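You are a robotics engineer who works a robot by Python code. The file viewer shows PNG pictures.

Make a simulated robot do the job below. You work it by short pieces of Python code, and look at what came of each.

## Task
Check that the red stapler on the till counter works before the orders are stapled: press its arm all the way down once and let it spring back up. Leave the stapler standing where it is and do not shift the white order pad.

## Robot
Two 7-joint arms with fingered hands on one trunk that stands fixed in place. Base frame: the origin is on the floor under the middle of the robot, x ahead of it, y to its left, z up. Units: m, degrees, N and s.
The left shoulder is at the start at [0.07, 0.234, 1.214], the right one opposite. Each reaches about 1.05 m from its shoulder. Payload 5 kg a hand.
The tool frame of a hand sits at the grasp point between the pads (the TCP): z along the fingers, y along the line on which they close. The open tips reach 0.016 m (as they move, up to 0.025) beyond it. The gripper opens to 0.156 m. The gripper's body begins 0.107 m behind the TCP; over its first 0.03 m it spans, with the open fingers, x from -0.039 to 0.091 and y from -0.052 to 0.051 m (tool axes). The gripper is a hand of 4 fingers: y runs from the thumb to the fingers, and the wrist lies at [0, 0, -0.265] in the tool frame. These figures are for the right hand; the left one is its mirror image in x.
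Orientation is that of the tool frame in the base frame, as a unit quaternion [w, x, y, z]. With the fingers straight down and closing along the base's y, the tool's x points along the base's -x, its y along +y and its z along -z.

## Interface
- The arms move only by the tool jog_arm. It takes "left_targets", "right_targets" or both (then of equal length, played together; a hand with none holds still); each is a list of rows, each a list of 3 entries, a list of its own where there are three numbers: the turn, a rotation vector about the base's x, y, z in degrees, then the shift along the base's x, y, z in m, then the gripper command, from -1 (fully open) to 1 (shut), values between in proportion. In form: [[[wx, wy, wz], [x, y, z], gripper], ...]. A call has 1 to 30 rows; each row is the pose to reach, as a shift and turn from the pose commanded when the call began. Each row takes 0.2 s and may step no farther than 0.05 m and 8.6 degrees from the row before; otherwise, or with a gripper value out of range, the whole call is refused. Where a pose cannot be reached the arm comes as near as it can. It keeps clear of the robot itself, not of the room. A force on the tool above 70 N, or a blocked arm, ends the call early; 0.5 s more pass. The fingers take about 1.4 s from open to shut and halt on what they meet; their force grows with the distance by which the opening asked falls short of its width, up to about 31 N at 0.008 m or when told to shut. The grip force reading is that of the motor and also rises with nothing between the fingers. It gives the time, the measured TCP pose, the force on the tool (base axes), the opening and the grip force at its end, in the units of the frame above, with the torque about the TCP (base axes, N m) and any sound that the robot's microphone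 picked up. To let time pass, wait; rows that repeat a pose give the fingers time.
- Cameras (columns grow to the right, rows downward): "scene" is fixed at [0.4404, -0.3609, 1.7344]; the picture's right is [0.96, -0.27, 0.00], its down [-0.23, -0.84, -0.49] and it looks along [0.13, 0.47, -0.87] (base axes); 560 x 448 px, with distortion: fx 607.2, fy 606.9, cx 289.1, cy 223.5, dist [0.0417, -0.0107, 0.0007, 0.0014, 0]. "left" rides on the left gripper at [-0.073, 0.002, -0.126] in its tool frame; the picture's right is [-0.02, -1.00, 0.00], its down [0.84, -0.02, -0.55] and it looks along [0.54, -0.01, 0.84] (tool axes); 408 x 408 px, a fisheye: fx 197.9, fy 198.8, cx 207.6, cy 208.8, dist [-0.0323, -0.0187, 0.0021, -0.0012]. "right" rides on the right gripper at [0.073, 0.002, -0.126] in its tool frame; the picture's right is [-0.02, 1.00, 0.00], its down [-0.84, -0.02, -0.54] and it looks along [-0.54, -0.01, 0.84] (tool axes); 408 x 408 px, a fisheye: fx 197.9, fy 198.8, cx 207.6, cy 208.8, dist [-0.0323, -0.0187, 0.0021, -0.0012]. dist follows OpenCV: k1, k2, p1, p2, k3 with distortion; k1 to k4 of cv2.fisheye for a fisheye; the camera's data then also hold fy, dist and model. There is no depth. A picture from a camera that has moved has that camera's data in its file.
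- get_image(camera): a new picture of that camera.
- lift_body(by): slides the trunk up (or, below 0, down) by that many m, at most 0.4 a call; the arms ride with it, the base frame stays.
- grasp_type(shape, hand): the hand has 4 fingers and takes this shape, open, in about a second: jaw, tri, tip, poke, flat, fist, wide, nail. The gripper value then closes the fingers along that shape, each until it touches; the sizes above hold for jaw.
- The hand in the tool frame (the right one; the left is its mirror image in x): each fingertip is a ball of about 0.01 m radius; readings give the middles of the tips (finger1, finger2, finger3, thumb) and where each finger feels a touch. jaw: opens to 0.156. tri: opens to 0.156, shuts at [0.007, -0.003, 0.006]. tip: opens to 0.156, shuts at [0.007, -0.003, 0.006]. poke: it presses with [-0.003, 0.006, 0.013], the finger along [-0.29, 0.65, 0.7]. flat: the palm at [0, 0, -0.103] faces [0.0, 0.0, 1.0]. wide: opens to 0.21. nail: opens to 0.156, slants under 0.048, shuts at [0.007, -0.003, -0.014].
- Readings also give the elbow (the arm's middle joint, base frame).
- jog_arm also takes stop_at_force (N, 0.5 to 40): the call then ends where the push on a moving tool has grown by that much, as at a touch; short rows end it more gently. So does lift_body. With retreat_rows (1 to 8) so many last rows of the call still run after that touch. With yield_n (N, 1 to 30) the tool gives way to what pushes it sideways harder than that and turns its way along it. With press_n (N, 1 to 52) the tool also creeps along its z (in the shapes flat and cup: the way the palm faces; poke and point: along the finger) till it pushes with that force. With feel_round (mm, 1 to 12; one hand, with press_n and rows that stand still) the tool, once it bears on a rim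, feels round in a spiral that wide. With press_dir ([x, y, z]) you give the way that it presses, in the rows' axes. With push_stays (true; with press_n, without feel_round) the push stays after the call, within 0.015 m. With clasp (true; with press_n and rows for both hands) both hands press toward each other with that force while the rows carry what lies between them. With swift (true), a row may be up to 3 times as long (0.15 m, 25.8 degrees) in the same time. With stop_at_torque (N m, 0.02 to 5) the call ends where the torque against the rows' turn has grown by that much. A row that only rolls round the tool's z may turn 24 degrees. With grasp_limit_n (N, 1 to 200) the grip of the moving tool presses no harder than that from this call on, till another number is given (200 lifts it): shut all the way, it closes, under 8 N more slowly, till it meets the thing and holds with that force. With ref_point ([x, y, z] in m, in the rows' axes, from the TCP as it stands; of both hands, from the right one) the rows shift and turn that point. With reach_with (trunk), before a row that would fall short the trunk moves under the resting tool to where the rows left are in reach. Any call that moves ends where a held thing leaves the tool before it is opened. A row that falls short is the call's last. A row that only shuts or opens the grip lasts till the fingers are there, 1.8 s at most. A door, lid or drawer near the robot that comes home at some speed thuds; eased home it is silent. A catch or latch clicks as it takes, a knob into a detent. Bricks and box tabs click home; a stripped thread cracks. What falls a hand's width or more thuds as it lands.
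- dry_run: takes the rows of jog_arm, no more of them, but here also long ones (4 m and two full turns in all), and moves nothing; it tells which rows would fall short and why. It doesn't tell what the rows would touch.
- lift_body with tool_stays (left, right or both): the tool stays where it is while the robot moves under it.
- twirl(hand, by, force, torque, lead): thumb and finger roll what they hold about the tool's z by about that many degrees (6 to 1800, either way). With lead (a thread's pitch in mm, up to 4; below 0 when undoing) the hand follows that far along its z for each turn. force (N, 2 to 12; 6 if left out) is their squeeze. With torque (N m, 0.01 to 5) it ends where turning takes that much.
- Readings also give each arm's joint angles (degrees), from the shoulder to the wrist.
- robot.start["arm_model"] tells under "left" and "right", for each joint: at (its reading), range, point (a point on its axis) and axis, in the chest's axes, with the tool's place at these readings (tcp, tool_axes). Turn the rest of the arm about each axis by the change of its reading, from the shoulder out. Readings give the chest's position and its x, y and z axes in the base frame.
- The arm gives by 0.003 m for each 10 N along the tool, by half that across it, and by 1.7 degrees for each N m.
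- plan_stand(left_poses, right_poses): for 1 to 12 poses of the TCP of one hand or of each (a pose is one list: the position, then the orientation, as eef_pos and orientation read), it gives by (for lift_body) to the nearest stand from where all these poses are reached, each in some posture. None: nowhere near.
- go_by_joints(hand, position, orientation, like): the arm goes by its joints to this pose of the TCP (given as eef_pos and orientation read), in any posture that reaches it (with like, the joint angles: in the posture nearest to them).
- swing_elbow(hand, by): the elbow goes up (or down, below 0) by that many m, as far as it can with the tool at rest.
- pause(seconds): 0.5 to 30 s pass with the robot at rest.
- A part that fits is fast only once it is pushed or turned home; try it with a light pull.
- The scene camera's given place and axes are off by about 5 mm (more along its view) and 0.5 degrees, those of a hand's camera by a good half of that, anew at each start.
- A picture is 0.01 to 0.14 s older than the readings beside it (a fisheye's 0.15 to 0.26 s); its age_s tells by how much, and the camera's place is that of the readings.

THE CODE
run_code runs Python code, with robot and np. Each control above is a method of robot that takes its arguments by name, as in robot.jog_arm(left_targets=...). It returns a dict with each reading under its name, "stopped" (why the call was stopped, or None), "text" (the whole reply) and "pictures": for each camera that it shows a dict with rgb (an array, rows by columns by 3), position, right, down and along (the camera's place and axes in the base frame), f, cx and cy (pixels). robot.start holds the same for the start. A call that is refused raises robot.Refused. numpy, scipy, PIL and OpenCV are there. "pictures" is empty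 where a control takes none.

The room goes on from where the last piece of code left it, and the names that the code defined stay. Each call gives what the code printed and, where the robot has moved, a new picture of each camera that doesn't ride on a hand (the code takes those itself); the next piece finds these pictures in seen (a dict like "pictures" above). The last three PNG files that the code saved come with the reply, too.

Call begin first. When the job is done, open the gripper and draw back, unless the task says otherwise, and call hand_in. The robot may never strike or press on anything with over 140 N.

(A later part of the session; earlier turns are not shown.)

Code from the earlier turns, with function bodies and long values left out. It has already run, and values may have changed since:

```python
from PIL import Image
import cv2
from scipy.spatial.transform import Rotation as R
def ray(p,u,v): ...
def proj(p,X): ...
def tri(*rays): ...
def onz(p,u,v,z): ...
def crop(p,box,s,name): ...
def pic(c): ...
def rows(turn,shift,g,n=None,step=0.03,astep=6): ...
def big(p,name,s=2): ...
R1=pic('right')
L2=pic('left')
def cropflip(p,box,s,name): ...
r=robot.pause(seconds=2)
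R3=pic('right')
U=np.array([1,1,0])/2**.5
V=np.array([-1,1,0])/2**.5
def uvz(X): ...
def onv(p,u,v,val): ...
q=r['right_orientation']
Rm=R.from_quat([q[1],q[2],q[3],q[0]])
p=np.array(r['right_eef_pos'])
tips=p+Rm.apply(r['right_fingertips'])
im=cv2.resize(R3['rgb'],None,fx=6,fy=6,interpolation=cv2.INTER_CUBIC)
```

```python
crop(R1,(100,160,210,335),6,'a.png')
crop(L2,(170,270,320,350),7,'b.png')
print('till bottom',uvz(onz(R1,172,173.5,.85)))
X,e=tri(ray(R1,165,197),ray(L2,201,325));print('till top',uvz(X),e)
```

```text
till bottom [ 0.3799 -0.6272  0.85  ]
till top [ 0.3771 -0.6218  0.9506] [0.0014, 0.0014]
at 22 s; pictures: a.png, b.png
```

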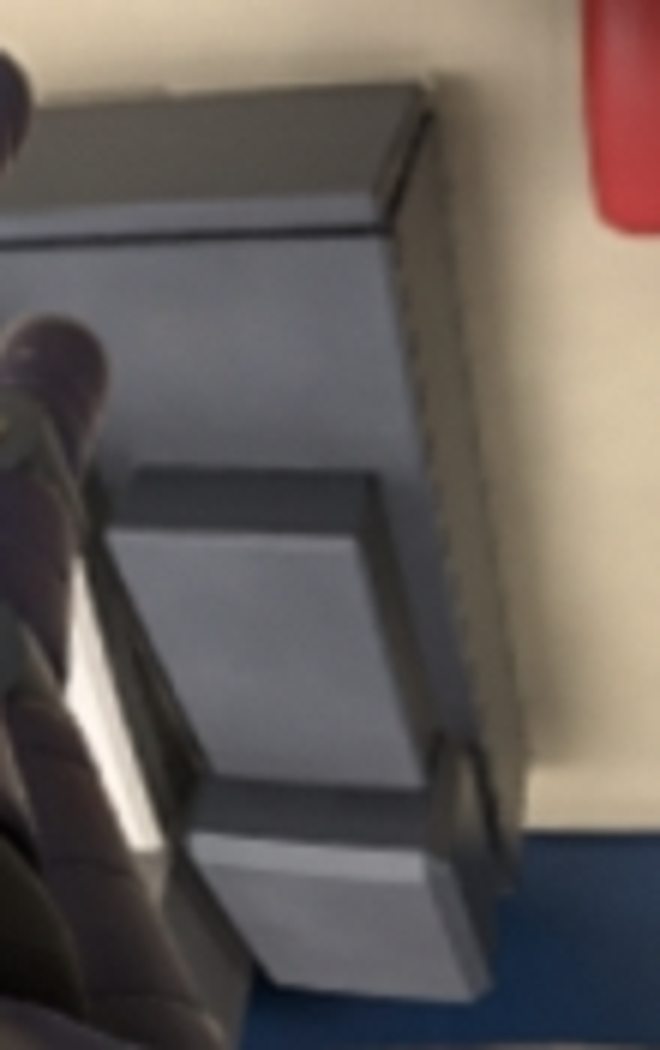

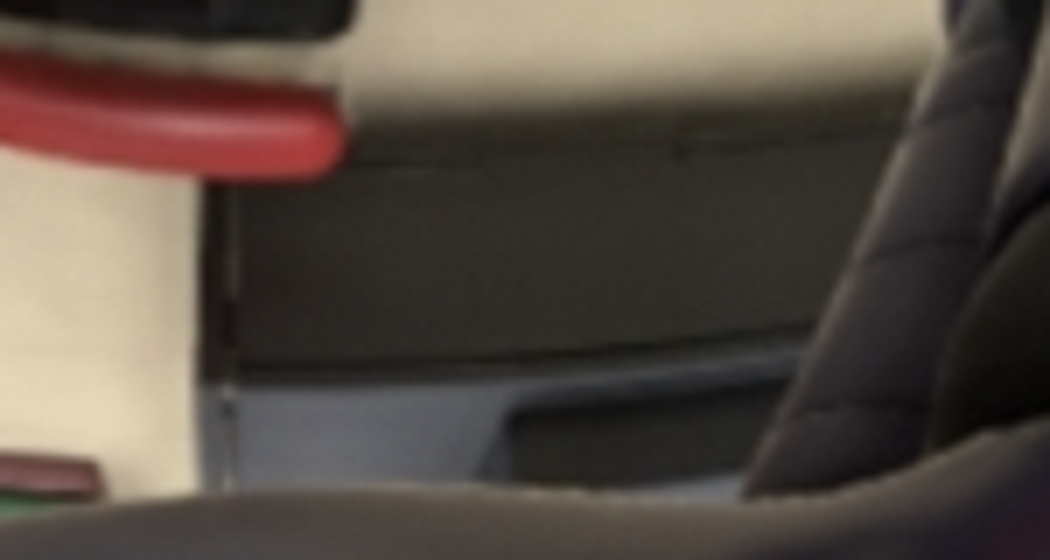

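```python
def intool(P,u,v,x,p,Rm):
    o,d=ray(P,u,v);o=Rm.inv().apply(o-p);d=Rm.inv().apply(d)
    return (o+d*(x-o[0])/d[0]).round(4)
for nm,(a,b) in {'front j2 outer':(245,520),'front j1 outer':(312,452),'front prox outer':(230,640),'front right j2':(545,520),'front tip':(408,440)}.items():
    print(nm,intool(R3,a/2,b/2,-0.022,p,Rm))
for nm,(a,b) in {'rear j2 outer':(190,410),'rear j1 outer':(305,345),'rear right j2':(620,390)}.items():
    print(nm,intool(R3,a/2,b/2,0.022,p,Rm))
cur=np.array(r['right_eef_pos'])
tgt=0.407*U+(-0.550)*V+np.array([0,0,0.985])
rw=rows([0,0,0],[*(tgt-cur)[:2],0],1)
print(tgt)
r=robot.jog_arm(right_targets=rw)
r=robot.jog_arm(right_targets=rows([0,0,0],[0,0,tgt[2]-r['right_eef_pos'][2]],1,step=0.015));print(r['text'])
r=robot.pause(seconds=0.5)
R4=pic('right');big(R4,'right.png');L4=pic('left');big(L4,'left.png')
print(uvz(r['right_eef_pos']))
```

```text
front j2 outer [-0.022  -0.0595 -0.0398]
front j1 outer [-0.022  -0.0425 -0.0013]
front prox outer [-0.022  -0.051  -0.0859]
front right j2 [-0.022   0.0418 -0.0406]
front tip [-0.022  -0.0038  0.006 ]
rear j2 outer [ 0.022  -0.065  -0.0389]
rear j1 outer [ 0.022  -0.0392  0.0037]
rear right j2 [ 0.022   0.0602 -0.0329]
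[ 0.67670119 -0.10111627  0.985     ]
time: 26.1
left_eef_pos: [0.4912, 0.0493, 0.9884]
left_orientation: [-0.001, 0.923, -0.385, 0.0]
left_wrist_force: [0.5, 0.1, -0.1]
left_torque: [-0.03, 0.02, -0.01]
left_width: 0.156
left_finger_force: 0.1
left_shape: jaw
left_fingertips: [[-0.0222, 0.0868, 0.0055], [0.0214, 0.0882, 0.0066], [0.0215, -0.0881, 0.007], [-0.0215, -0.0877, 0.006]]
left_joint angles: [95.2, 42.8, -89.6, 108.5, -85.2, 92.6, 110.5]
left_elbow: [0.349, 0.4501, 1.2347]
right_eef_pos: [0.6778, -0.1011, 0.9863]
right_orientation: [0.0, -0.382, 0.924, -0.001]
right_wrist_force: [-0.8, 0.1, -0.4]
right_torque: [-0.01, 0.03, 0.0]
right_width: 0.0
right_finger_force: 31.2
right_shape: jaw
right_fingertips: [[0.0218, 0.0059, 0.0053], [-0.022, 0.0054, 0.0059], [-0.0221, -0.0059, 0.0059], [0.022, -0.0058, 0.0052]]
right_joint angles: [88.8, 33.5, -82.4, 74.4, -93.0, 96.6, 85.7]
right_elbow: [0.3833, -0.4021, 1.2043]
right joints allow a turn about the tool's z of: [80.0, -250.0]
trunk travel left (down, up): [-0.592, 0.348]
chest position: [-0.0, 0.0003, 1.2061]
chest axes: [[1.0, 0.0, -0.0002], [0.0, 1.0, 0.0], [0.0002, 0.0, 1.0]]
[ 0.4064 -0.55    0.9865]
at 27 s; pictures: scene, right.png, left.png
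```

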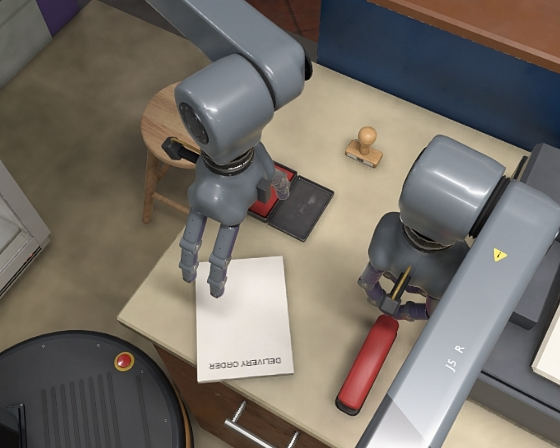

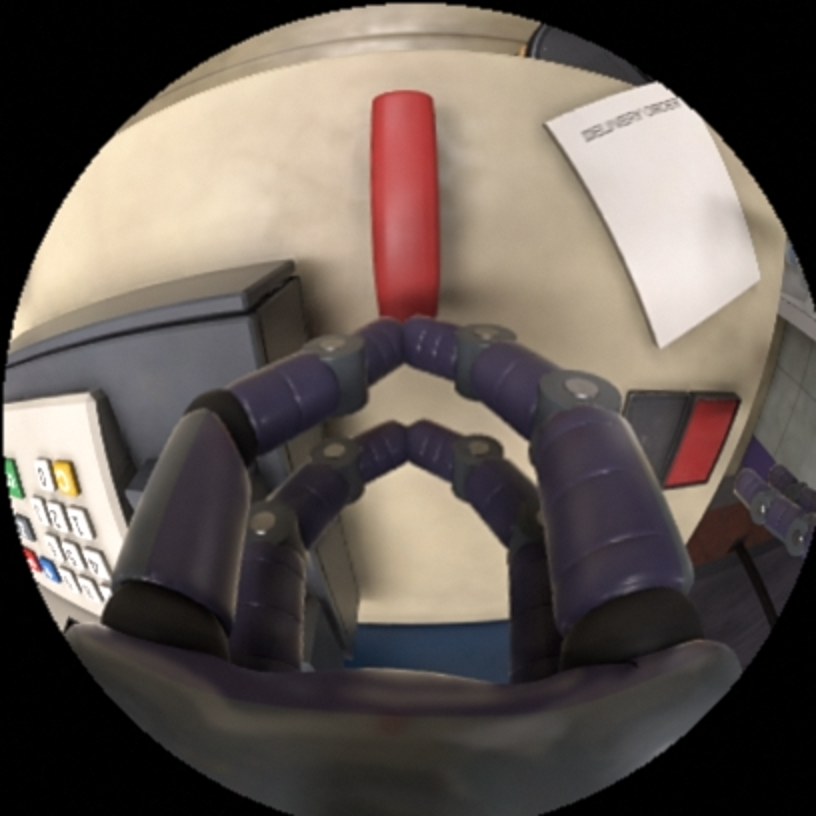

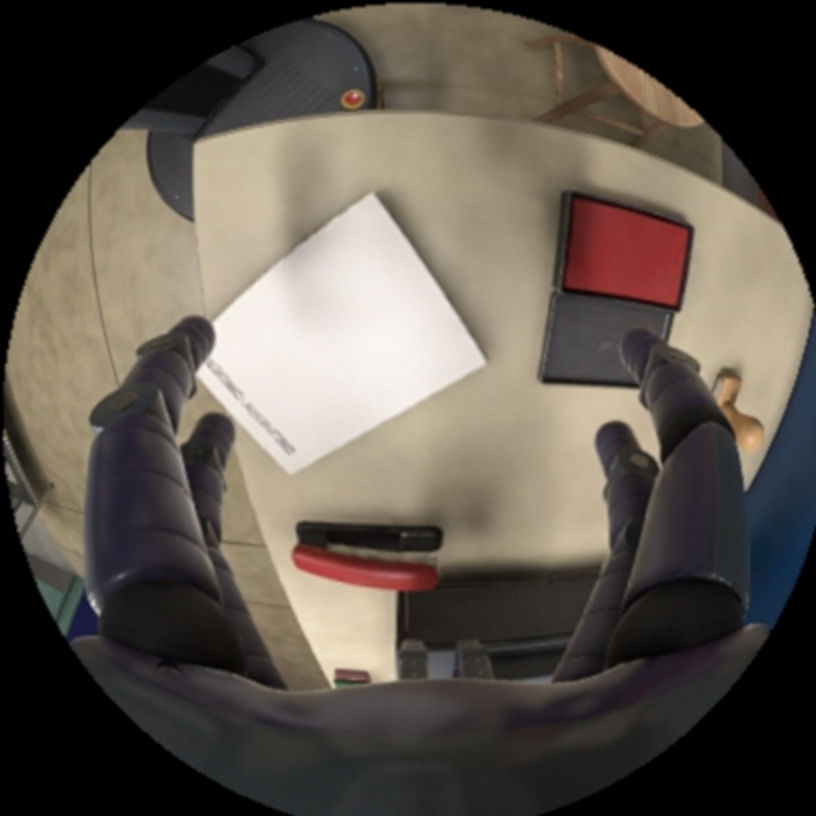

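```python
def red_edges(P,rowsl):
    im=P['rgb'].astype(float);s=im[...,0]-im[...,1]
    out=[]
    for y in rowsl:
        l=s[y,160:250];th=(l.max()+15)/2*0.8;idx=np.where(l>th)[0]
        a,b=idx[0],idx[-1]
        xa=a-(l[a]-th)/(l[a]-l[a-1]);xb=b+(l[b]-th)/(l[b]-l[b+1])
        out.append((160+xa,160+xb,y))
    return out
for xa,xb,y in red_edges(R4,[55,70,90,110,130,145,155]):
    A=uvz(onz(R4,xa,y,.9));B=uvz(onz(R4,xb,y,.9));print(y,A,B,((A+B)/2).round(4))
print('till top corner',uvz(tri(ray(R4,127.5,156),ray(R1,165,198))[0]),uvz(onz(R4,127.5,156,.95)),uvz(onz(R4,135,190,.95)),uvz(onz(R4,150,138,.85)))
crop(R4,(100,110,240,250),6,'a.png')
```

```text
55 [ 0.285  -0.5709  0.9   ] [ 0.2866 -0.5392  0.9   ] [ 0.2858 -0.555   0.9   ]
70 [ 0.303  -0.5718  0.9   ] [ 0.3045 -0.5385  0.9   ] [ 0.3037 -0.5552  0.9   ]
90 [ 0.3258 -0.5728  0.9   ] [ 0.3273 -0.5382  0.9   ] [ 0.3266 -0.5555  0.9   ]
110 [ 0.348  -0.5732  0.9   ] [ 0.3494 -0.5379  0.9   ] [ 0.3487 -0.5556  0.9   ]
130 [ 0.3702 -0.5736  0.9   ] [ 0.3715 -0.5378  0.9   ] [ 0.3708 -0.5557  0.9   ]
145 [ 0.3873 -0.573   0.9   ] [ 0.3883 -0.539   0.9   ] [ 0.3878 -0.556   0.9   ]
155 [ 0.399  -0.5723  0.9   ] [ 0.3999 -0.5401  0.9   ] [ 0.3994 -0.5562  0.9   ]
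till top corner [ 0.3802 -0.6222  0.9506] [ 0.3801 -0.6221  0.95  ] [ 0.4147 -0.6212  0.95  ] [ 0.386  -0.6295  0.85  ]
at 27 s; pictures: a.png
```

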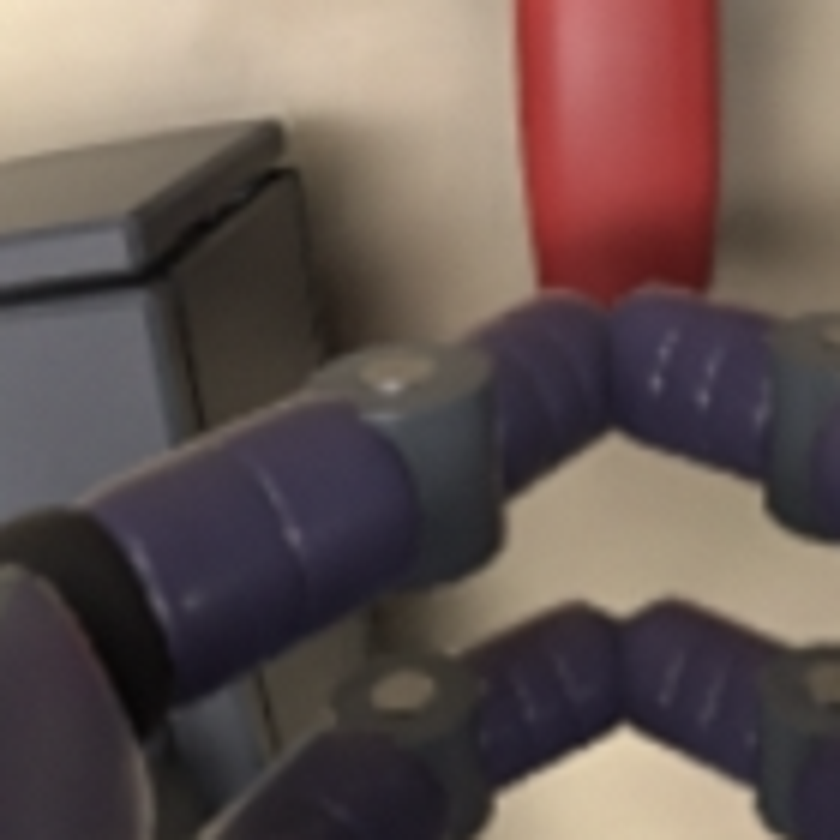

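```python
cur=np.array(r['right_eef_pos'])
tgt=0.407*U+(-0.5515)*V+np.array([0,0,0.94])
r=robot.jog_arm(right_targets=rows(-6*U,[*(tgt-cur)[:2],0],1,n=3))
r=robot.jog_arm(right_targets=rows([0,0,0],[0,0,tgt[2]-r['right_eef_pos'][2]],1,step=0.01),stop_at_force=4);print(r['text'])
r=robot.pause(seconds=1)
R5=pic('right');big(R5,'right.png');L5=pic('left');crop(L5,(135,240,275,350),7,'a.png')
print(uvz(r['right_eef_pos']),r['right_wrist_force'])
```

```text
time: 30.0
left_eef_pos: [0.4912, 0.0493, 0.9884]
left_orientation: [-0.001, 0.923, -0.385, 0.0]
left_wrist_force: [-1.2, -0.3, -0.7]
left_torque: [0.0, 0.03, 0.0]
left_width: 0.156
left_finger_force: 0.0
left_shape: jaw
left_fingertips: [[-0.0222, 0.0868, 0.0055], [0.0214, 0.0882, 0.0066], [0.0215, -0.0881, 0.007], [-0.0215, -0.0877, 0.006]]
left_joint angles: [95.2, 42.8, -89.6, 108.5, -85.2, 92.6, 110.5]
left_elbow: [0.349, 0.4501, 1.2347]
right_eef_pos: [0.6785, -0.1026, 0.9401]
right_orientation: [0.02, -0.381, 0.923, -0.05]
right_wrist_force: [0.2, -0.6, 0.2]
right_torque: [0.01, 0.01, 0.04]
right_width: 0.0
right_finger_force: 31.0
right_shape: jaw
right_fingertips: [[0.0218, 0.0059, 0.0053], [-0.022, 0.0054, 0.0059], [-0.0221, -0.0059, 0.0059], [0.022, -0.0058, 0.0052]]
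right_joint angles: [87.0, 34.0, -85.2, 78.4, -99.1, 92.3, 89.1]
right_elbow: [0.376, -0.4021, 1.1952]
right joints allow a turn about the tool's z of: [80.0, -260.0]
trunk travel left (down, up): [-0.592, 0.348]
chest position: [-0.0, 0.0003, 1.2061]
chest axes: [[1.0, 0.0, -0.0003], [0.0, 1.0, 0.0], [0.0003, 0.0, 1.0]]
[ 0.4072 -0.5523  0.9401] [1.3, 0.9, -0.5]
at 31 s; pictures: scene, right.png, a.png
```

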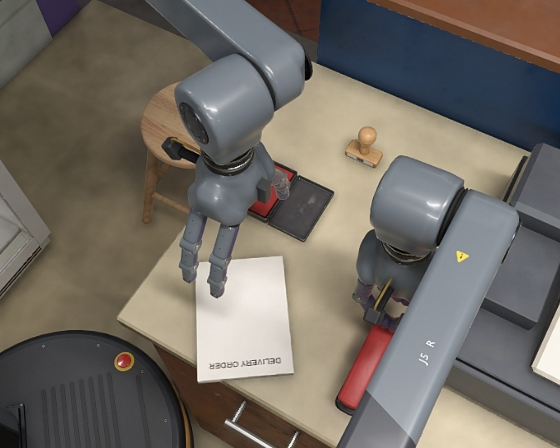

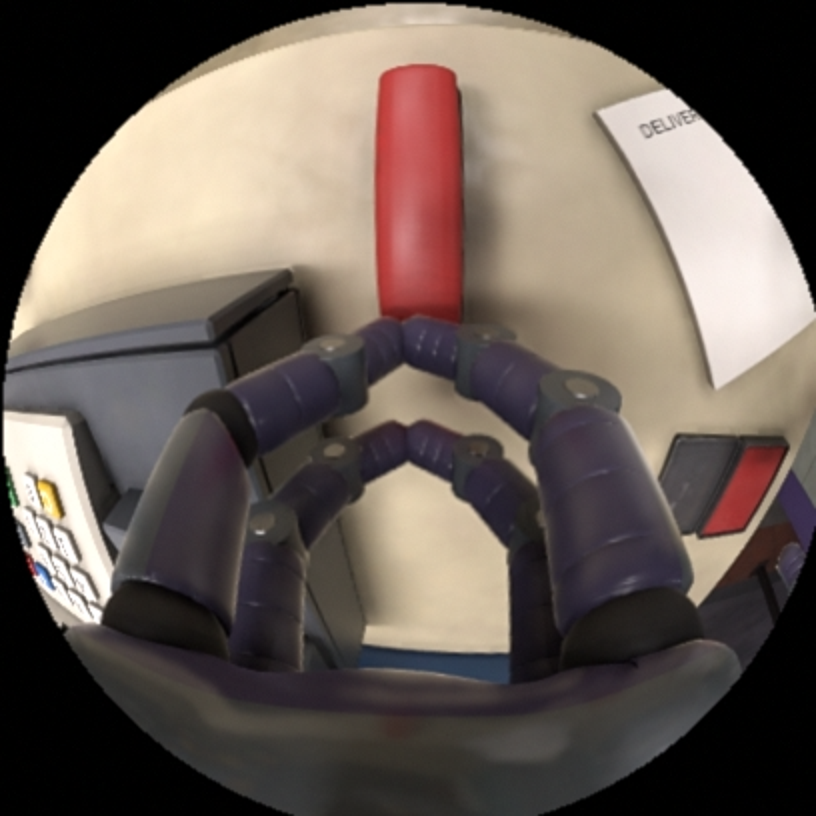

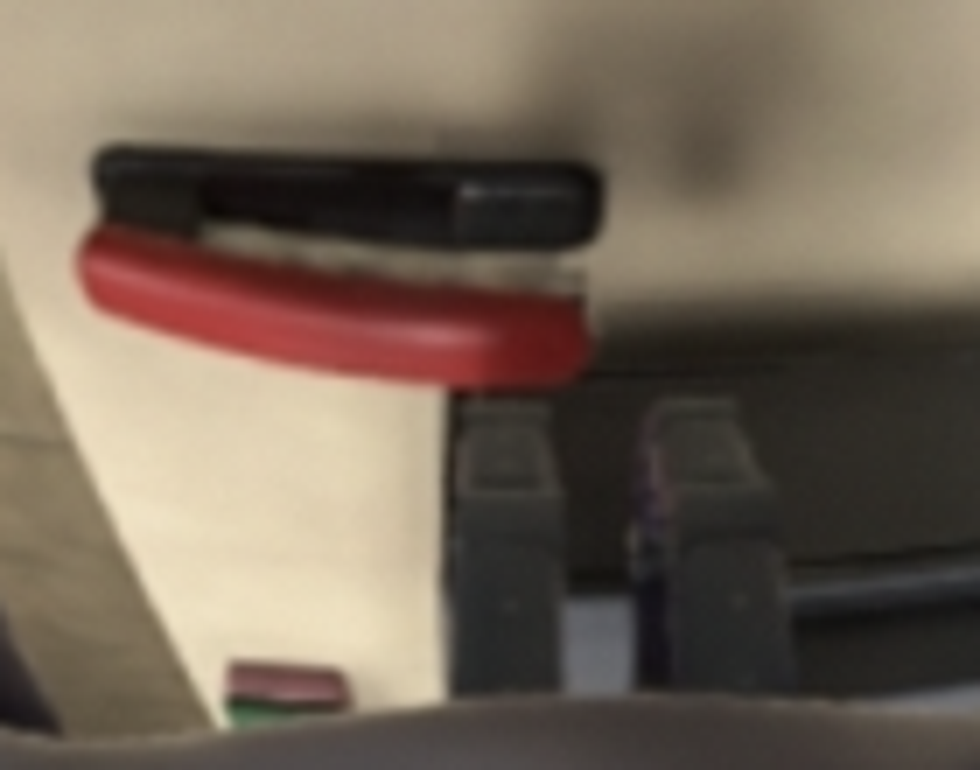

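```python
for xa,xb,y in red_edges(R5,[90,110,130,145,155]):
    A=uvz(onz(R5,xa,y,.902));B=uvz(onz(R5,xb,y,.902));print(y,A,B,((A+B)/2).round(4))
print('junction',uvz(onz(R5,201.5,170,0.9345)))
def st(r):
    F=np.array(r['right_wrist_force']);t=r['right_fingertips']
    print(r['time'],uvz(r['right_eef_pos']),'F',uvz(F).round(1),'T',uvz(r['right_torque']).round(2),'tips',t[0],t[3],r['stopped'],[ (k,r[k]) for k in r if 'touch' in k or 'sound' in k or 'hear' in k])
r=robot.jog_arm(right_targets=[[[0,0,0],(0.0012*V).tolist(),1]]);st(r)
r=robot.jog_arm(right_targets=rows([0,0,0],[0,0,-0.022],1,step=0.0015),stop_at_force=2.5);st(r);print(r['text'])
r=robot.pause(seconds=1);st(r)
R6=pic('right');big(R6,'right.png');L6=pic('left');crop(L6,(135,240,275,350),7,'a.png')
```

```text
90 [ 0.3278 -0.5713  0.902 ] [ 0.3287 -0.5369  0.902 ] [ 0.3282 -0.5541  0.902 ]
110 [ 0.3451 -0.5718  0.902 ] [ 0.3457 -0.537   0.902 ] [ 0.3454 -0.5544  0.902 ]
130 [ 0.3624 -0.5724  0.902 ] [ 0.3626 -0.5368  0.902 ] [ 0.3625 -0.5546  0.902 ]
145 [ 0.3757 -0.5724  0.902 ] [ 0.3756 -0.5367  0.902 ] [ 0.3756 -0.5546  0.902 ]
155 [ 0.3849 -0.5723  0.902 ] [ 0.3845 -0.5371  0.902 ] [ 0.3847 -0.5547  0.902 ]
junction [ 0.3857 -0.5568  0.9345]
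31.5 [ 0.4081 -0.55    0.94  ] F [-0.4  0.1 -0.4] T [-0.01 -0.01  0.01] tips [0.0218, 0.0059, 0.0053] [0.022, -0.0058, 0.0052] None []
35.1 [ 0.4076 -0.5503  0.9215] F [-0.6  0.6  2.3] T [-0.01  0.06  0.03] tips [0.0218, 0.0059, 0.0053] [0.022, -0.0058, 0.0052] stopped in row 15 (right hand): the force on the tool changed by as much as was asked; the commanded pose now lies on the row's line, as far along as the tool got []
time: 35.1
left_eef_pos: [0.491, 0.0492, 0.9885]
left_orientation: [-0.001, 0.923, -0.385, 0.0]
left_wrist_force: [0.2, -0.8, -0.1]
left_torque: [-0.01, 0.01, 0.01]
left_width: 0.156
left_finger_force: 0.1
left_shape: jaw
left_fingertips: [[-0.0222, 0.0868, 0.0055], [0.0214, 0.0882, 0.0066], [0.0215, -0.0881, 0.007], [-0.0215, -0.0877, 0.006]]
left_joint angles: [95.2, 42.8, -89.6, 108.5, -85.2, 92.6, 110.5]
left_elbow: [0.349, 0.4501, 1.2347]
right_eef_pos: [0.6773, -0.1009, 0.9215]
right_orientation: [0.02, -0.381, 0.923, -0.05]
right_wrist_force: [-0.9, 0.0, 2.3]
right_torque: [-0.05, 0.04, 0.03]
right_width: 0.0
right_finger_force: 31.2
right_shape: jaw
right_fingertips: [[0.0218, 0.0059, 0.0053], [-0.022, 0.0054, 0.0059], [-0.0221, -0.0059, 0.0059], [0.022, -0.0058, 0.0052]]
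right_joint angles: [85.7, 33.9, -85.8, 78.5, -99.9, 91.0, 89.4]
right_elbow: [0.3779, -0.4029, 1.187]
right joints allow a turn about the tool's z of: [80.0, -260.0]
trunk travel left (down, up): [-0.593, 0.347]
chest position: [-0.0003, 0.0004, 1.2061]
chest axes: [[1.0, -0.0001, 0.0], [0.0001, 1.0, 0.0], [0.0, 0.0, 1.0]]
stopped in row 15 (right hand): the force on the tool changed by as much as was asked; the commanded pose now lies on the row's line, as far along as the tool got
36.1 [ 0.4076 -0.5503  0.9216] F [-0.3 -0.1  1.8] T [0.   0.03 0.  ] tips [0.0218, 0.0059, 0.0053] [0.022, -0.0058, 0.0052] None []
at 36 s; pictures: scene, right.png, a.png
```

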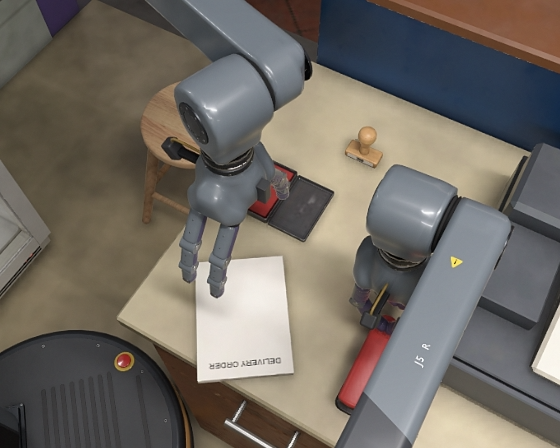

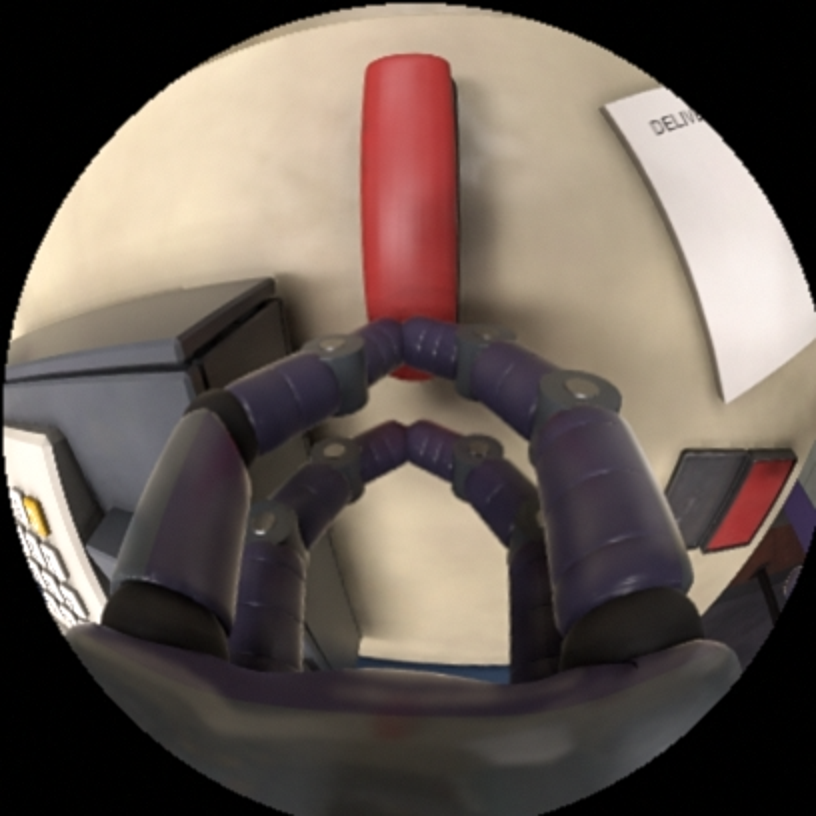

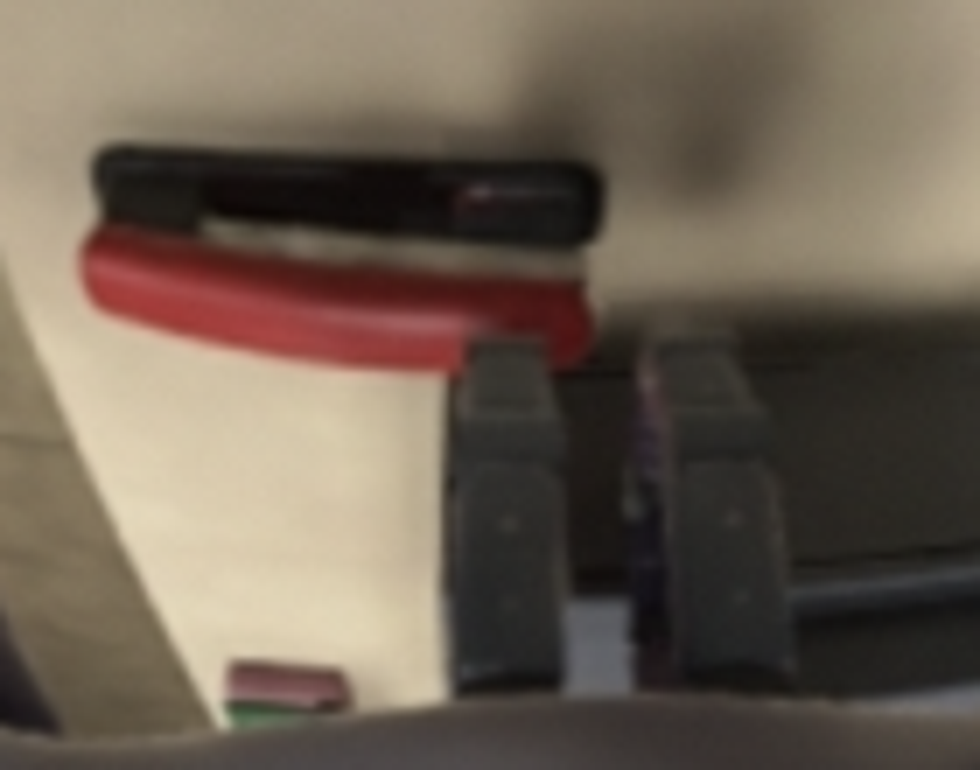

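```python
base_keys=set(l.split(':')[0] for l in robot.start['text'].splitlines())
def extra(r):
    return [l for l in r['text'].splitlines() if l.split(':')[0] not in base_keys and 'joints allow' not in l]
def stepdown(d):
    r=robot.jog_arm(right_targets=[[[0,0,0],[0,0,-d/2],1]]+[[[0,0,0],[0,0,-d],1]]*3)
    st(r);e=extra(r)
    if e: print('   ',e)
    return r
for i in range(12):
    r=stepdown(0.002)
    F=np.array(r['right_wrist_force'])
    if F[2]>18 or np.hypot(F[0],F[1])>6 or r['stopped']: break
R7=pic('right');big(R7,'right.png');L7=pic('left');crop(L7,(135,240,275,350),7,'a.png')
```

```text
37.0 [ 0.4079 -0.5494  0.9202] F [-0.4  0.6  1.8] T [-0.02  0.04  0.02] tips [0.0218, 0.0059, 0.0053] [0.022, -0.0058, 0.0052] None []
    ['left_mean force: [0.31, -0.07, -0.02]', 'right_mean force: [0.47, 0.49, 2.41]']
37.9 [ 0.4072 -0.5503  0.9183] F [ 0.6 -0.   3.1] T [-0.01  0.07  0.  ] tips [0.0218, 0.0059, 0.0053] [0.022, -0.0058, 0.0052] None []
    ['left_mean force: [0.04, -0.56, -0.33]', 'right_mean force: [0.59, 1.27, 3.39]']
38.8 [ 0.4079 -0.5501  0.9174] F [ 0.8 -0.9  4.1] T [-0.01  0.09  0.02] tips [0.0218, 0.0059, 0.0053] [0.022, -0.0058, 0.0052] None []
    ['left_mean force: [0.45, -0.21, 0.21]', 'right_mean force: [1.24, 0.82, 3.62]']
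39.7 [ 0.4083 -0.5497  0.9153] F [1.9 0.4 3.9] T [ 0.04  0.06 -0.03] tips [0.0218, 0.0059, 0.0053] [0.022, -0.0058, 0.0052] None []
    ['left_mean force: [-0.32, -0.1, 0.48]', 'right_mean force: [1.38, 0.92, 3.61]']
40.6 [ 0.4089 -0.5502  0.9141] F [1.4 0.1 3.9] T [-0.03  0.08 -0.06] tips [0.0218, 0.0059, 0.0053] [0.022, -0.0058, 0.0052] None []
    ['left_mean force: [0.05, -0.09, 0.26]', 'right_mean force: [0.5, 1.95, 4.17]']
41.5 [ 0.4074 -0.551   0.9126] F [2.5 0.1 4.4] T [ 0.04  0.08 -0.02] tips [0.0218, 0.0059, 0.0053] [0.022, -0.0058, 0.0052] None []
    ['left_mean force: [-0.05, 0.58, 0.27]', 'right_mean force: [0.8, 1.89, 4.7]']
42.4 [ 0.4069 -0.551   0.9102] F [2.5 0.6 5. ] T [ 0.01  0.13 -0.04] tips [0.0218, 0.0059, 0.0053] [0.022, -0.0058, 0.0052] None [('heard', 'thud')]
    ['left_mean force: [-0.13, 0.13, -0.1]', 'right_mean force: [1.02, 2.08, 4.8]', 'heard: thud']
43.3 [ 0.4069 -0.5508  0.9098] F [2.6 1.2 8.3] T [ 0.01  0.2  -0.02] tips [0.0218, 0.0059, 0.0053] [0.022, -0.0058, 0.0052] None []
    ['left_mean force: [0.64, -0.01, -0.12]', 'right_mean force: [1.0, 3.12, 9.12]']
44.2 [ 0.4086 -0.5487  0.9103] F [ 2.8  1.5 11.8] T [ 0.04  0.33 -0.07] tips [0.0222, 0.0053, 0.0053] [0.022, -0.0046, 0.0061] None []
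    ['left_mean force: [0.15, 0.14, -0.02]', 'right_mean force: [1.03, 3.06, 12.21]']
45.1 [ 0.4086 -0.5486  0.9101] F [ 2.1  1.3 14.3] T [ 0.03  0.37 -0.04] tips [0.0222, 0.0053, 0.0053] [0.0222, -0.0074, 0.006] None []
    ['left_mean force: [-0.28, 0.02, -0.28]', 'right_mean force: [1.6, 2.11, 14.23]']
46.0 [ 0.4086 -0.5483  0.9098] F [ 2.6  0.5 17.8] T [ 0.01  0.45 -0.04] tips [0.0222, 0.0053, 0.0053] [0.0222, -0.0074, 0.006] None []
    ['left_mean force: [-0.16, 0.0, 0.11]', 'right_mean force: [1.45, 1.89, 17.24]']
46.9 [ 0.4079 -0.5474  0.9091] F [ 2.1  2.  19.6] T [ 0.03  0.55 -0.02] tips [0.0222, 0.0053, 0.0053] [0.0222, -0.0074, 0.006] None []
    ['left_mean force: [-0.04, 0.13, 0.16]', 'right_mean force: [-0.38, 2.28, 21.83]']
at 47 s; pictures: scene, right.png, a.png
```

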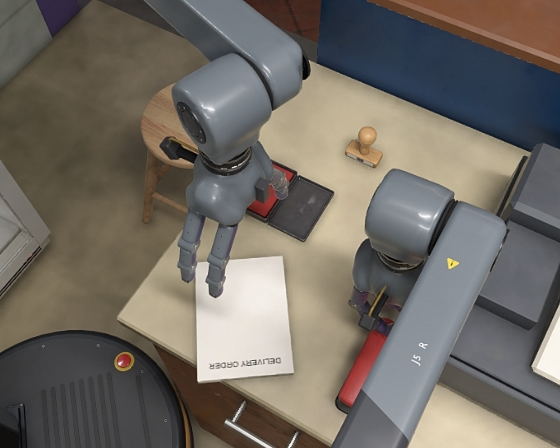

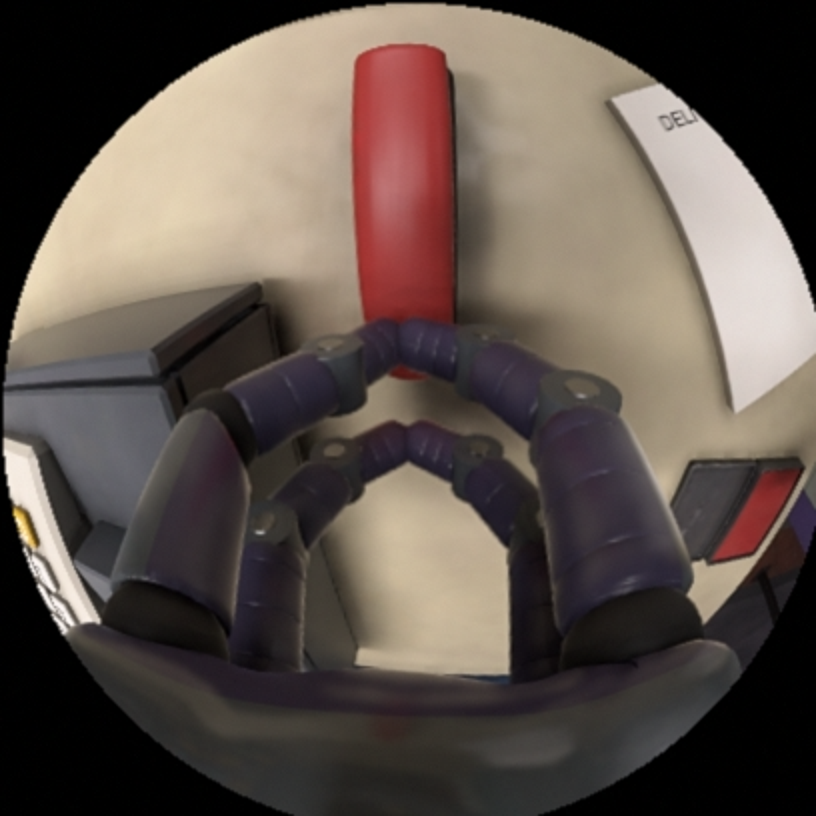

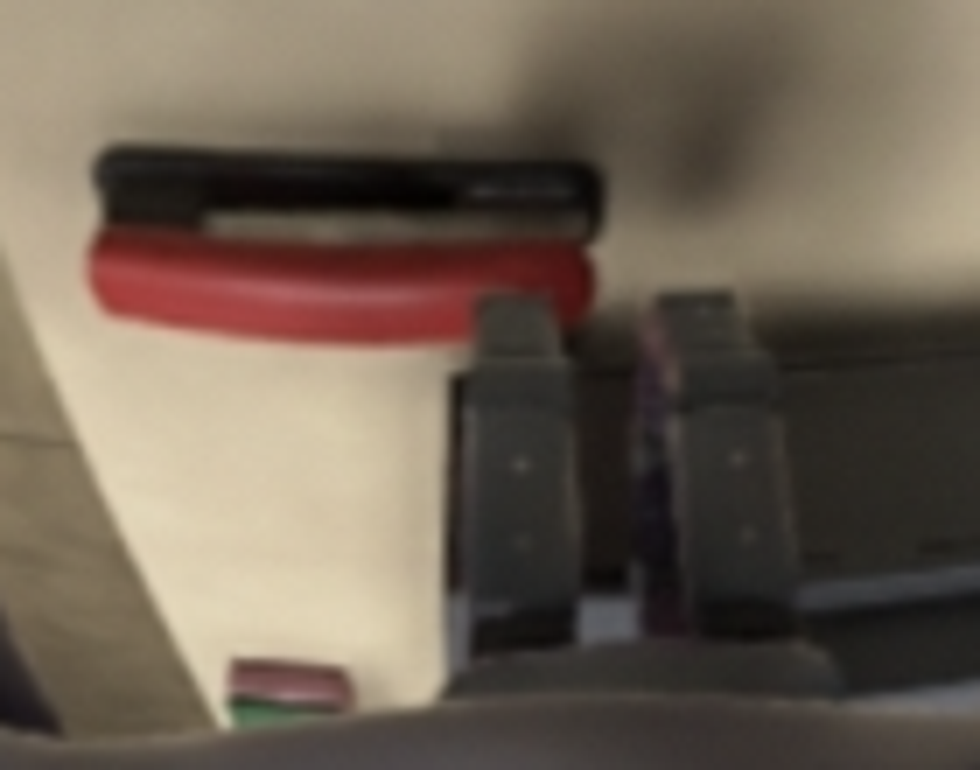

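```python
for i in range(10):
    r=stepdown(0.0015)
    F=np.array(r['right_mean force'])
    if F[2]>38 or np.hypot(F[0],F[1])>8 or r['stopped'] or abs(r['right_fingertips'][0][1]-0.0055)>0.005: break
R8=pic('right');big(R8,'right.png');L8=pic('left');crop(L8,(135,240,275,350),7,'a.png')
```

```text
47.8 [ 0.4079 -0.5472  0.9088] F [ 0.8  1.3 22.4] T [ 0.03  0.62 -0.03] tips [0.0222, 0.0053, 0.0053] [0.0222, -0.0074, 0.006] None []
    ['left_mean force: [-0.06, 0.07, 0.36]', 'right_mean force: [-0.76, 1.42, 22.87]']
48.7 [ 0.4085 -0.5478  0.9081] F [ 1.3  1.6 24.5] T [ 0.06  0.7  -0.03] tips [0.0222, 0.0053, 0.0053] [0.0222, -0.0074, 0.006] None []
    ['left_mean force: [0.11, -0.06, -0.23]', 'right_mean force: [-0.81, 1.85, 24.21]']
49.6 [ 0.4085 -0.5475  0.9079] F [ 0.6  0.8 26. ] T [ 0.    0.71 -0.06] tips [0.0223, 0.0038, 0.0045] [0.0222, -0.0074, 0.006] None []
    ['left_mean force: [0.36, 0.18, -0.03]', 'right_mean force: [-0.41, 1.23, 26.15]']
50.5 [ 0.4086 -0.5473  0.9076] F [ 0.2  0.6 30.6] T [-0.01  0.81  0.01] tips [0.0219, 0.0042, 0.0042] [0.0222, -0.0074, 0.006] None []
    ['left_mean force: [-0.42, -0.21, 0.26]', 'right_mean force: [-0.31, 0.78, 29.56]']
51.4 [ 0.4086 -0.5473  0.9076] F [ 1.8  0.7 31.9] T [-0.04  0.82 -0.03] tips [0.0219, 0.0042, 0.0042] [0.023, -0.0083, 0.0061] None []
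    ['left_mean force: [-0.57, 0.12, 0.29]', 'right_mean force: [0.48, 2.27, 30.99]']
52.3 [ 0.4099 -0.5482  0.9077] F [ 2.5  1.2 34.1] T [-0.08  0.93 -0.02] tips [0.0219, 0.0042, 0.0042] [0.023, -0.0083, 0.0061] None []
    ['left_mean force: [-0.16, 0.12, 0.06]', 'right_mean force: [0.89, 2.03, 34.83]']
53.2 [ 0.41   -0.5483  0.9076] F [ 0.7  3.  36.2] T [-0.06  1.   -0.04] tips [0.0219, 0.0042, 0.0042] [0.023, -0.0083, 0.0061] None []
    ['left_mean force: [0.18, 0.21, 0.06]', 'right_mean force: [-0.72, 2.16, 36.16]']
54.1 [ 0.4099 -0.5481  0.9075] F [ 1.4  0.6 37.3] T [-0.1   1.   -0.02] tips [0.0219, 0.0042, 0.0042] [0.023, -0.0083, 0.0061] None []
    ['left_mean force: [-0.12, -0.64, 0.31]', 'right_mean force: [0.44, 1.43, 37.92]']
55.0 [ 0.41   -0.548   0.9073] F [ 1.3  0.7 41. ] T [-0.16  1.15  0.01] tips [0.0219, 0.0042, 0.0042] [0.0219, -0.0079, 0.0048] None []
    ['left_mean force: [0.16, -0.03, -0.33]', 'right_mean force: [0.69, 1.58, 41.32]']
at 55 s; pictures: scene, right.png, a.png
```

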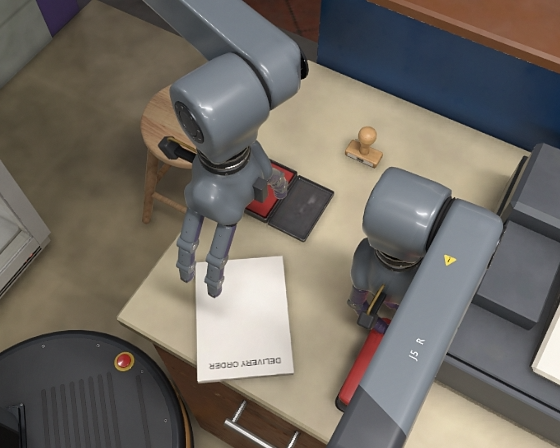

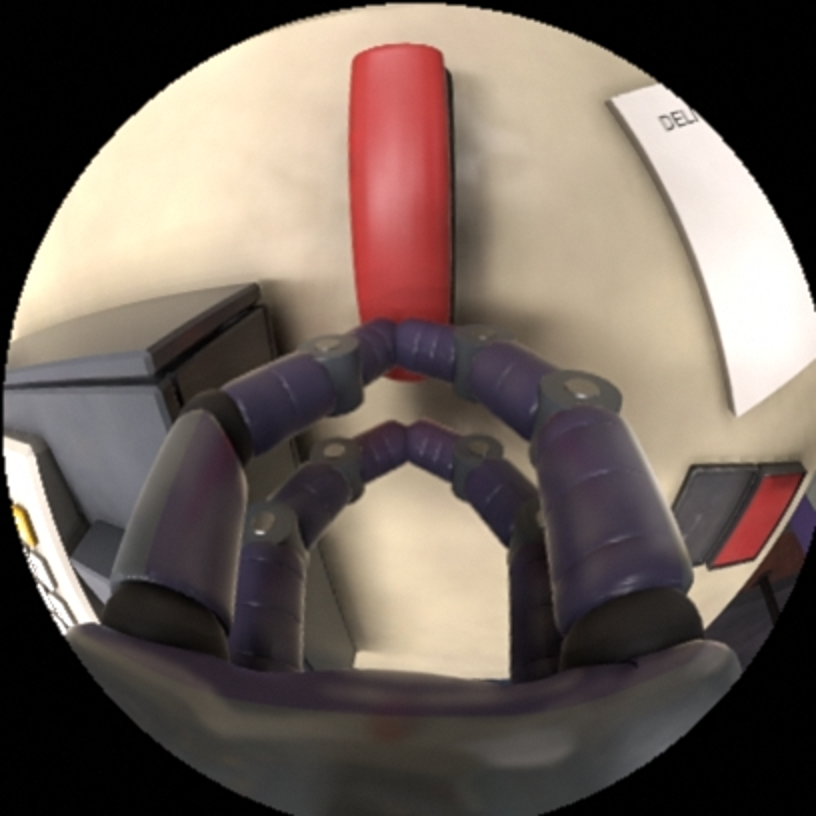

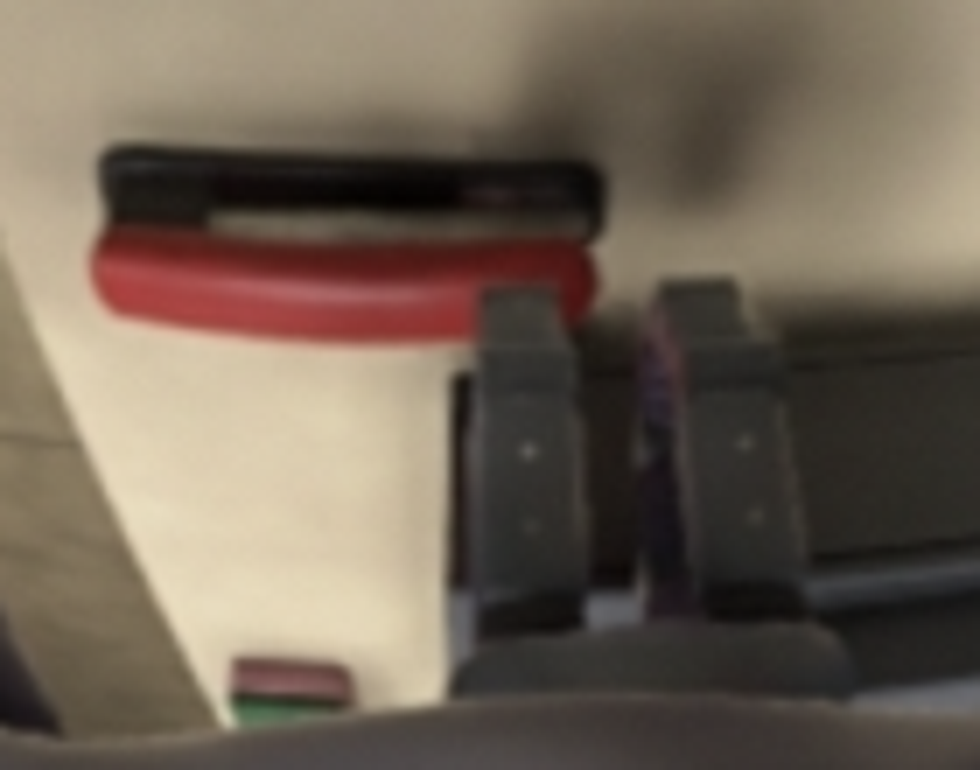

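```python
def avgpic(c,n=6):
    ps=[pic(c) for _ in range(n)];p=dict(ps[-1]);p['rgb']=np.mean([q['rgb'] for q in ps],0).round().astype(np.uint8);return p
L9=avgpic('left',4)
def gam(P,box,s):
    a=P['rgb'][box[1]:box[3],box[0]:box[2]].astype(float)/255
    return cv2.resize((a**0.55*255).astype(np.uint8),None,fx=s,fy=s,interpolation=cv2.INTER_CUBIC)
box=(140,255,230,300)
Image.fromarray(np.vstack([gam(P,box,10) for P in (L5,L7,L9)])).save('a.png')
for nm,(a,b,v) in {'mag lower front':(560,212,-.543),'mag lower rear':(230,212,-.543),'anvil':(520,190,-.541),'base bottom':(560,160,-.535)}.items():
    print(nm,uvz(onv(L8,135+a/7-.5,240+b/7-.5,v)))
```

```text
mag lower front [ 0.3994 -0.543   0.8651]
mag lower rear [ 0.3055 -0.543   0.8686]
anvil [ 0.3881 -0.541   0.8586]
base bottom [ 0.3994 -0.535   0.8522]
at 55 s; pictures: a.png
```

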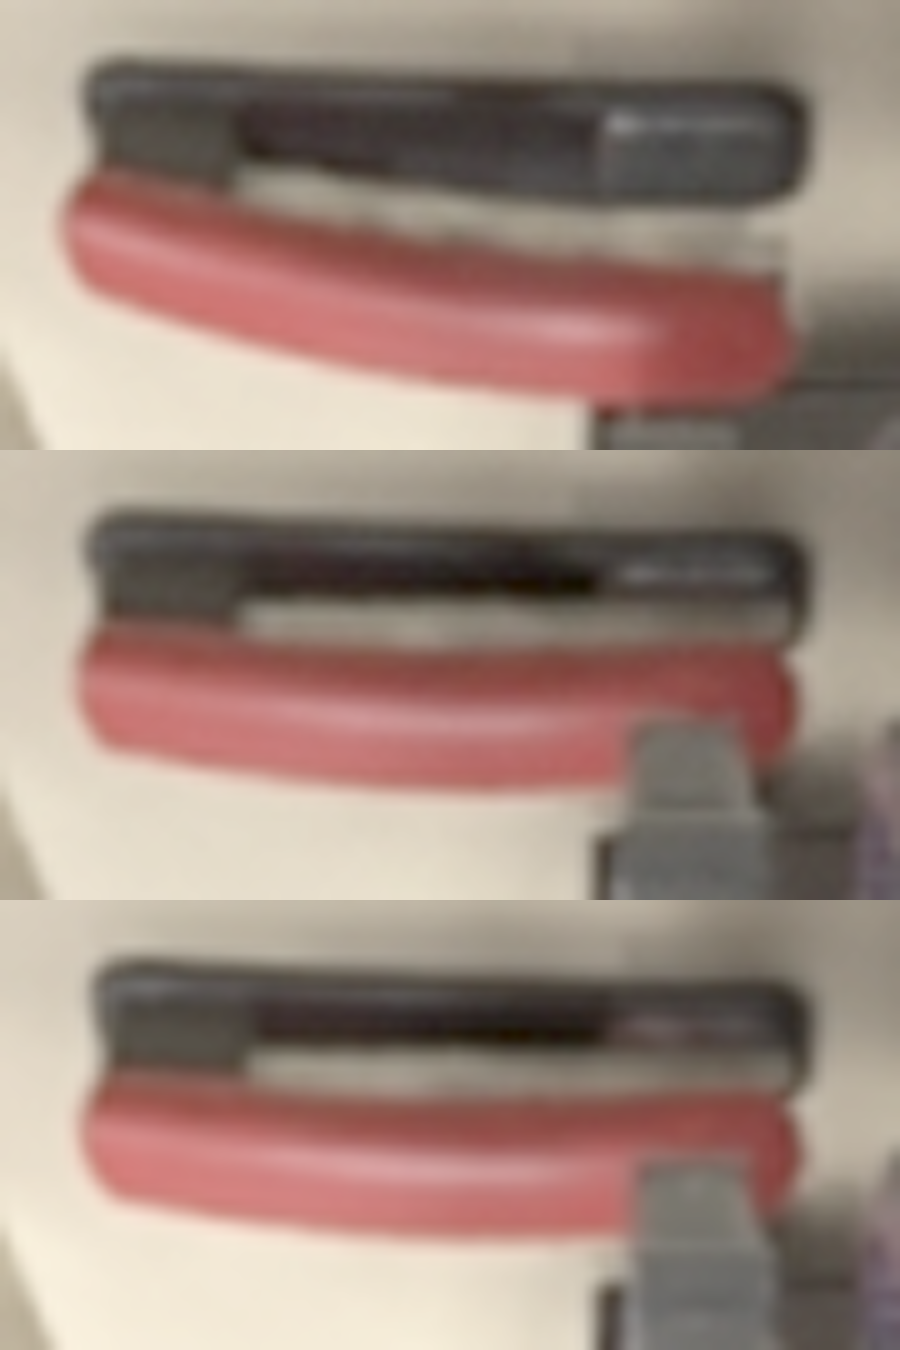

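```python
r=robot.jog_arm(right_targets=rows([0,0,0],[0,0,0.06],1,step=0.003));st(r);print(extra(r))
r=robot.jog_arm(right_targets=rows([0,0,0],[0,0,0.10],1,step=0.015));st(r);print(extra(r))
r=robot.pause(seconds=1);st(r)
R10=pic('right');big(R10,'right.png');L10=avgpic('left',3)
Image.fromarray(np.vstack([gam(P,box,10) for P in (L4,L9,L10)])).save('a.png')
```

```text
59.3 [ 0.4069 -0.5514  0.944 ] F [ 0.3 -0.6 -0.1] T [-0.03 -0.01  0.02] tips [0.0226, 0.0051, 0.0063] [0.0219, -0.0073, 0.005] None []
[]
61.1 [ 0.4079 -0.5508  1.0439] F [-0.8 -0.6 -0.2] T [-0.01  0.01  0.03] tips [0.0226, 0.0051, 0.0063] [0.0219, -0.0073, 0.005] None []
[]
62.1 [ 0.408  -0.551   1.0437] F [-0.1  0.5  0.4] T [-0.01  0.03  0.01] tips [0.0226, 0.0051, 0.0063] [0.0219, -0.0073, 0.005] None []
at 62 s; pictures: scene, right.png, a.png
```

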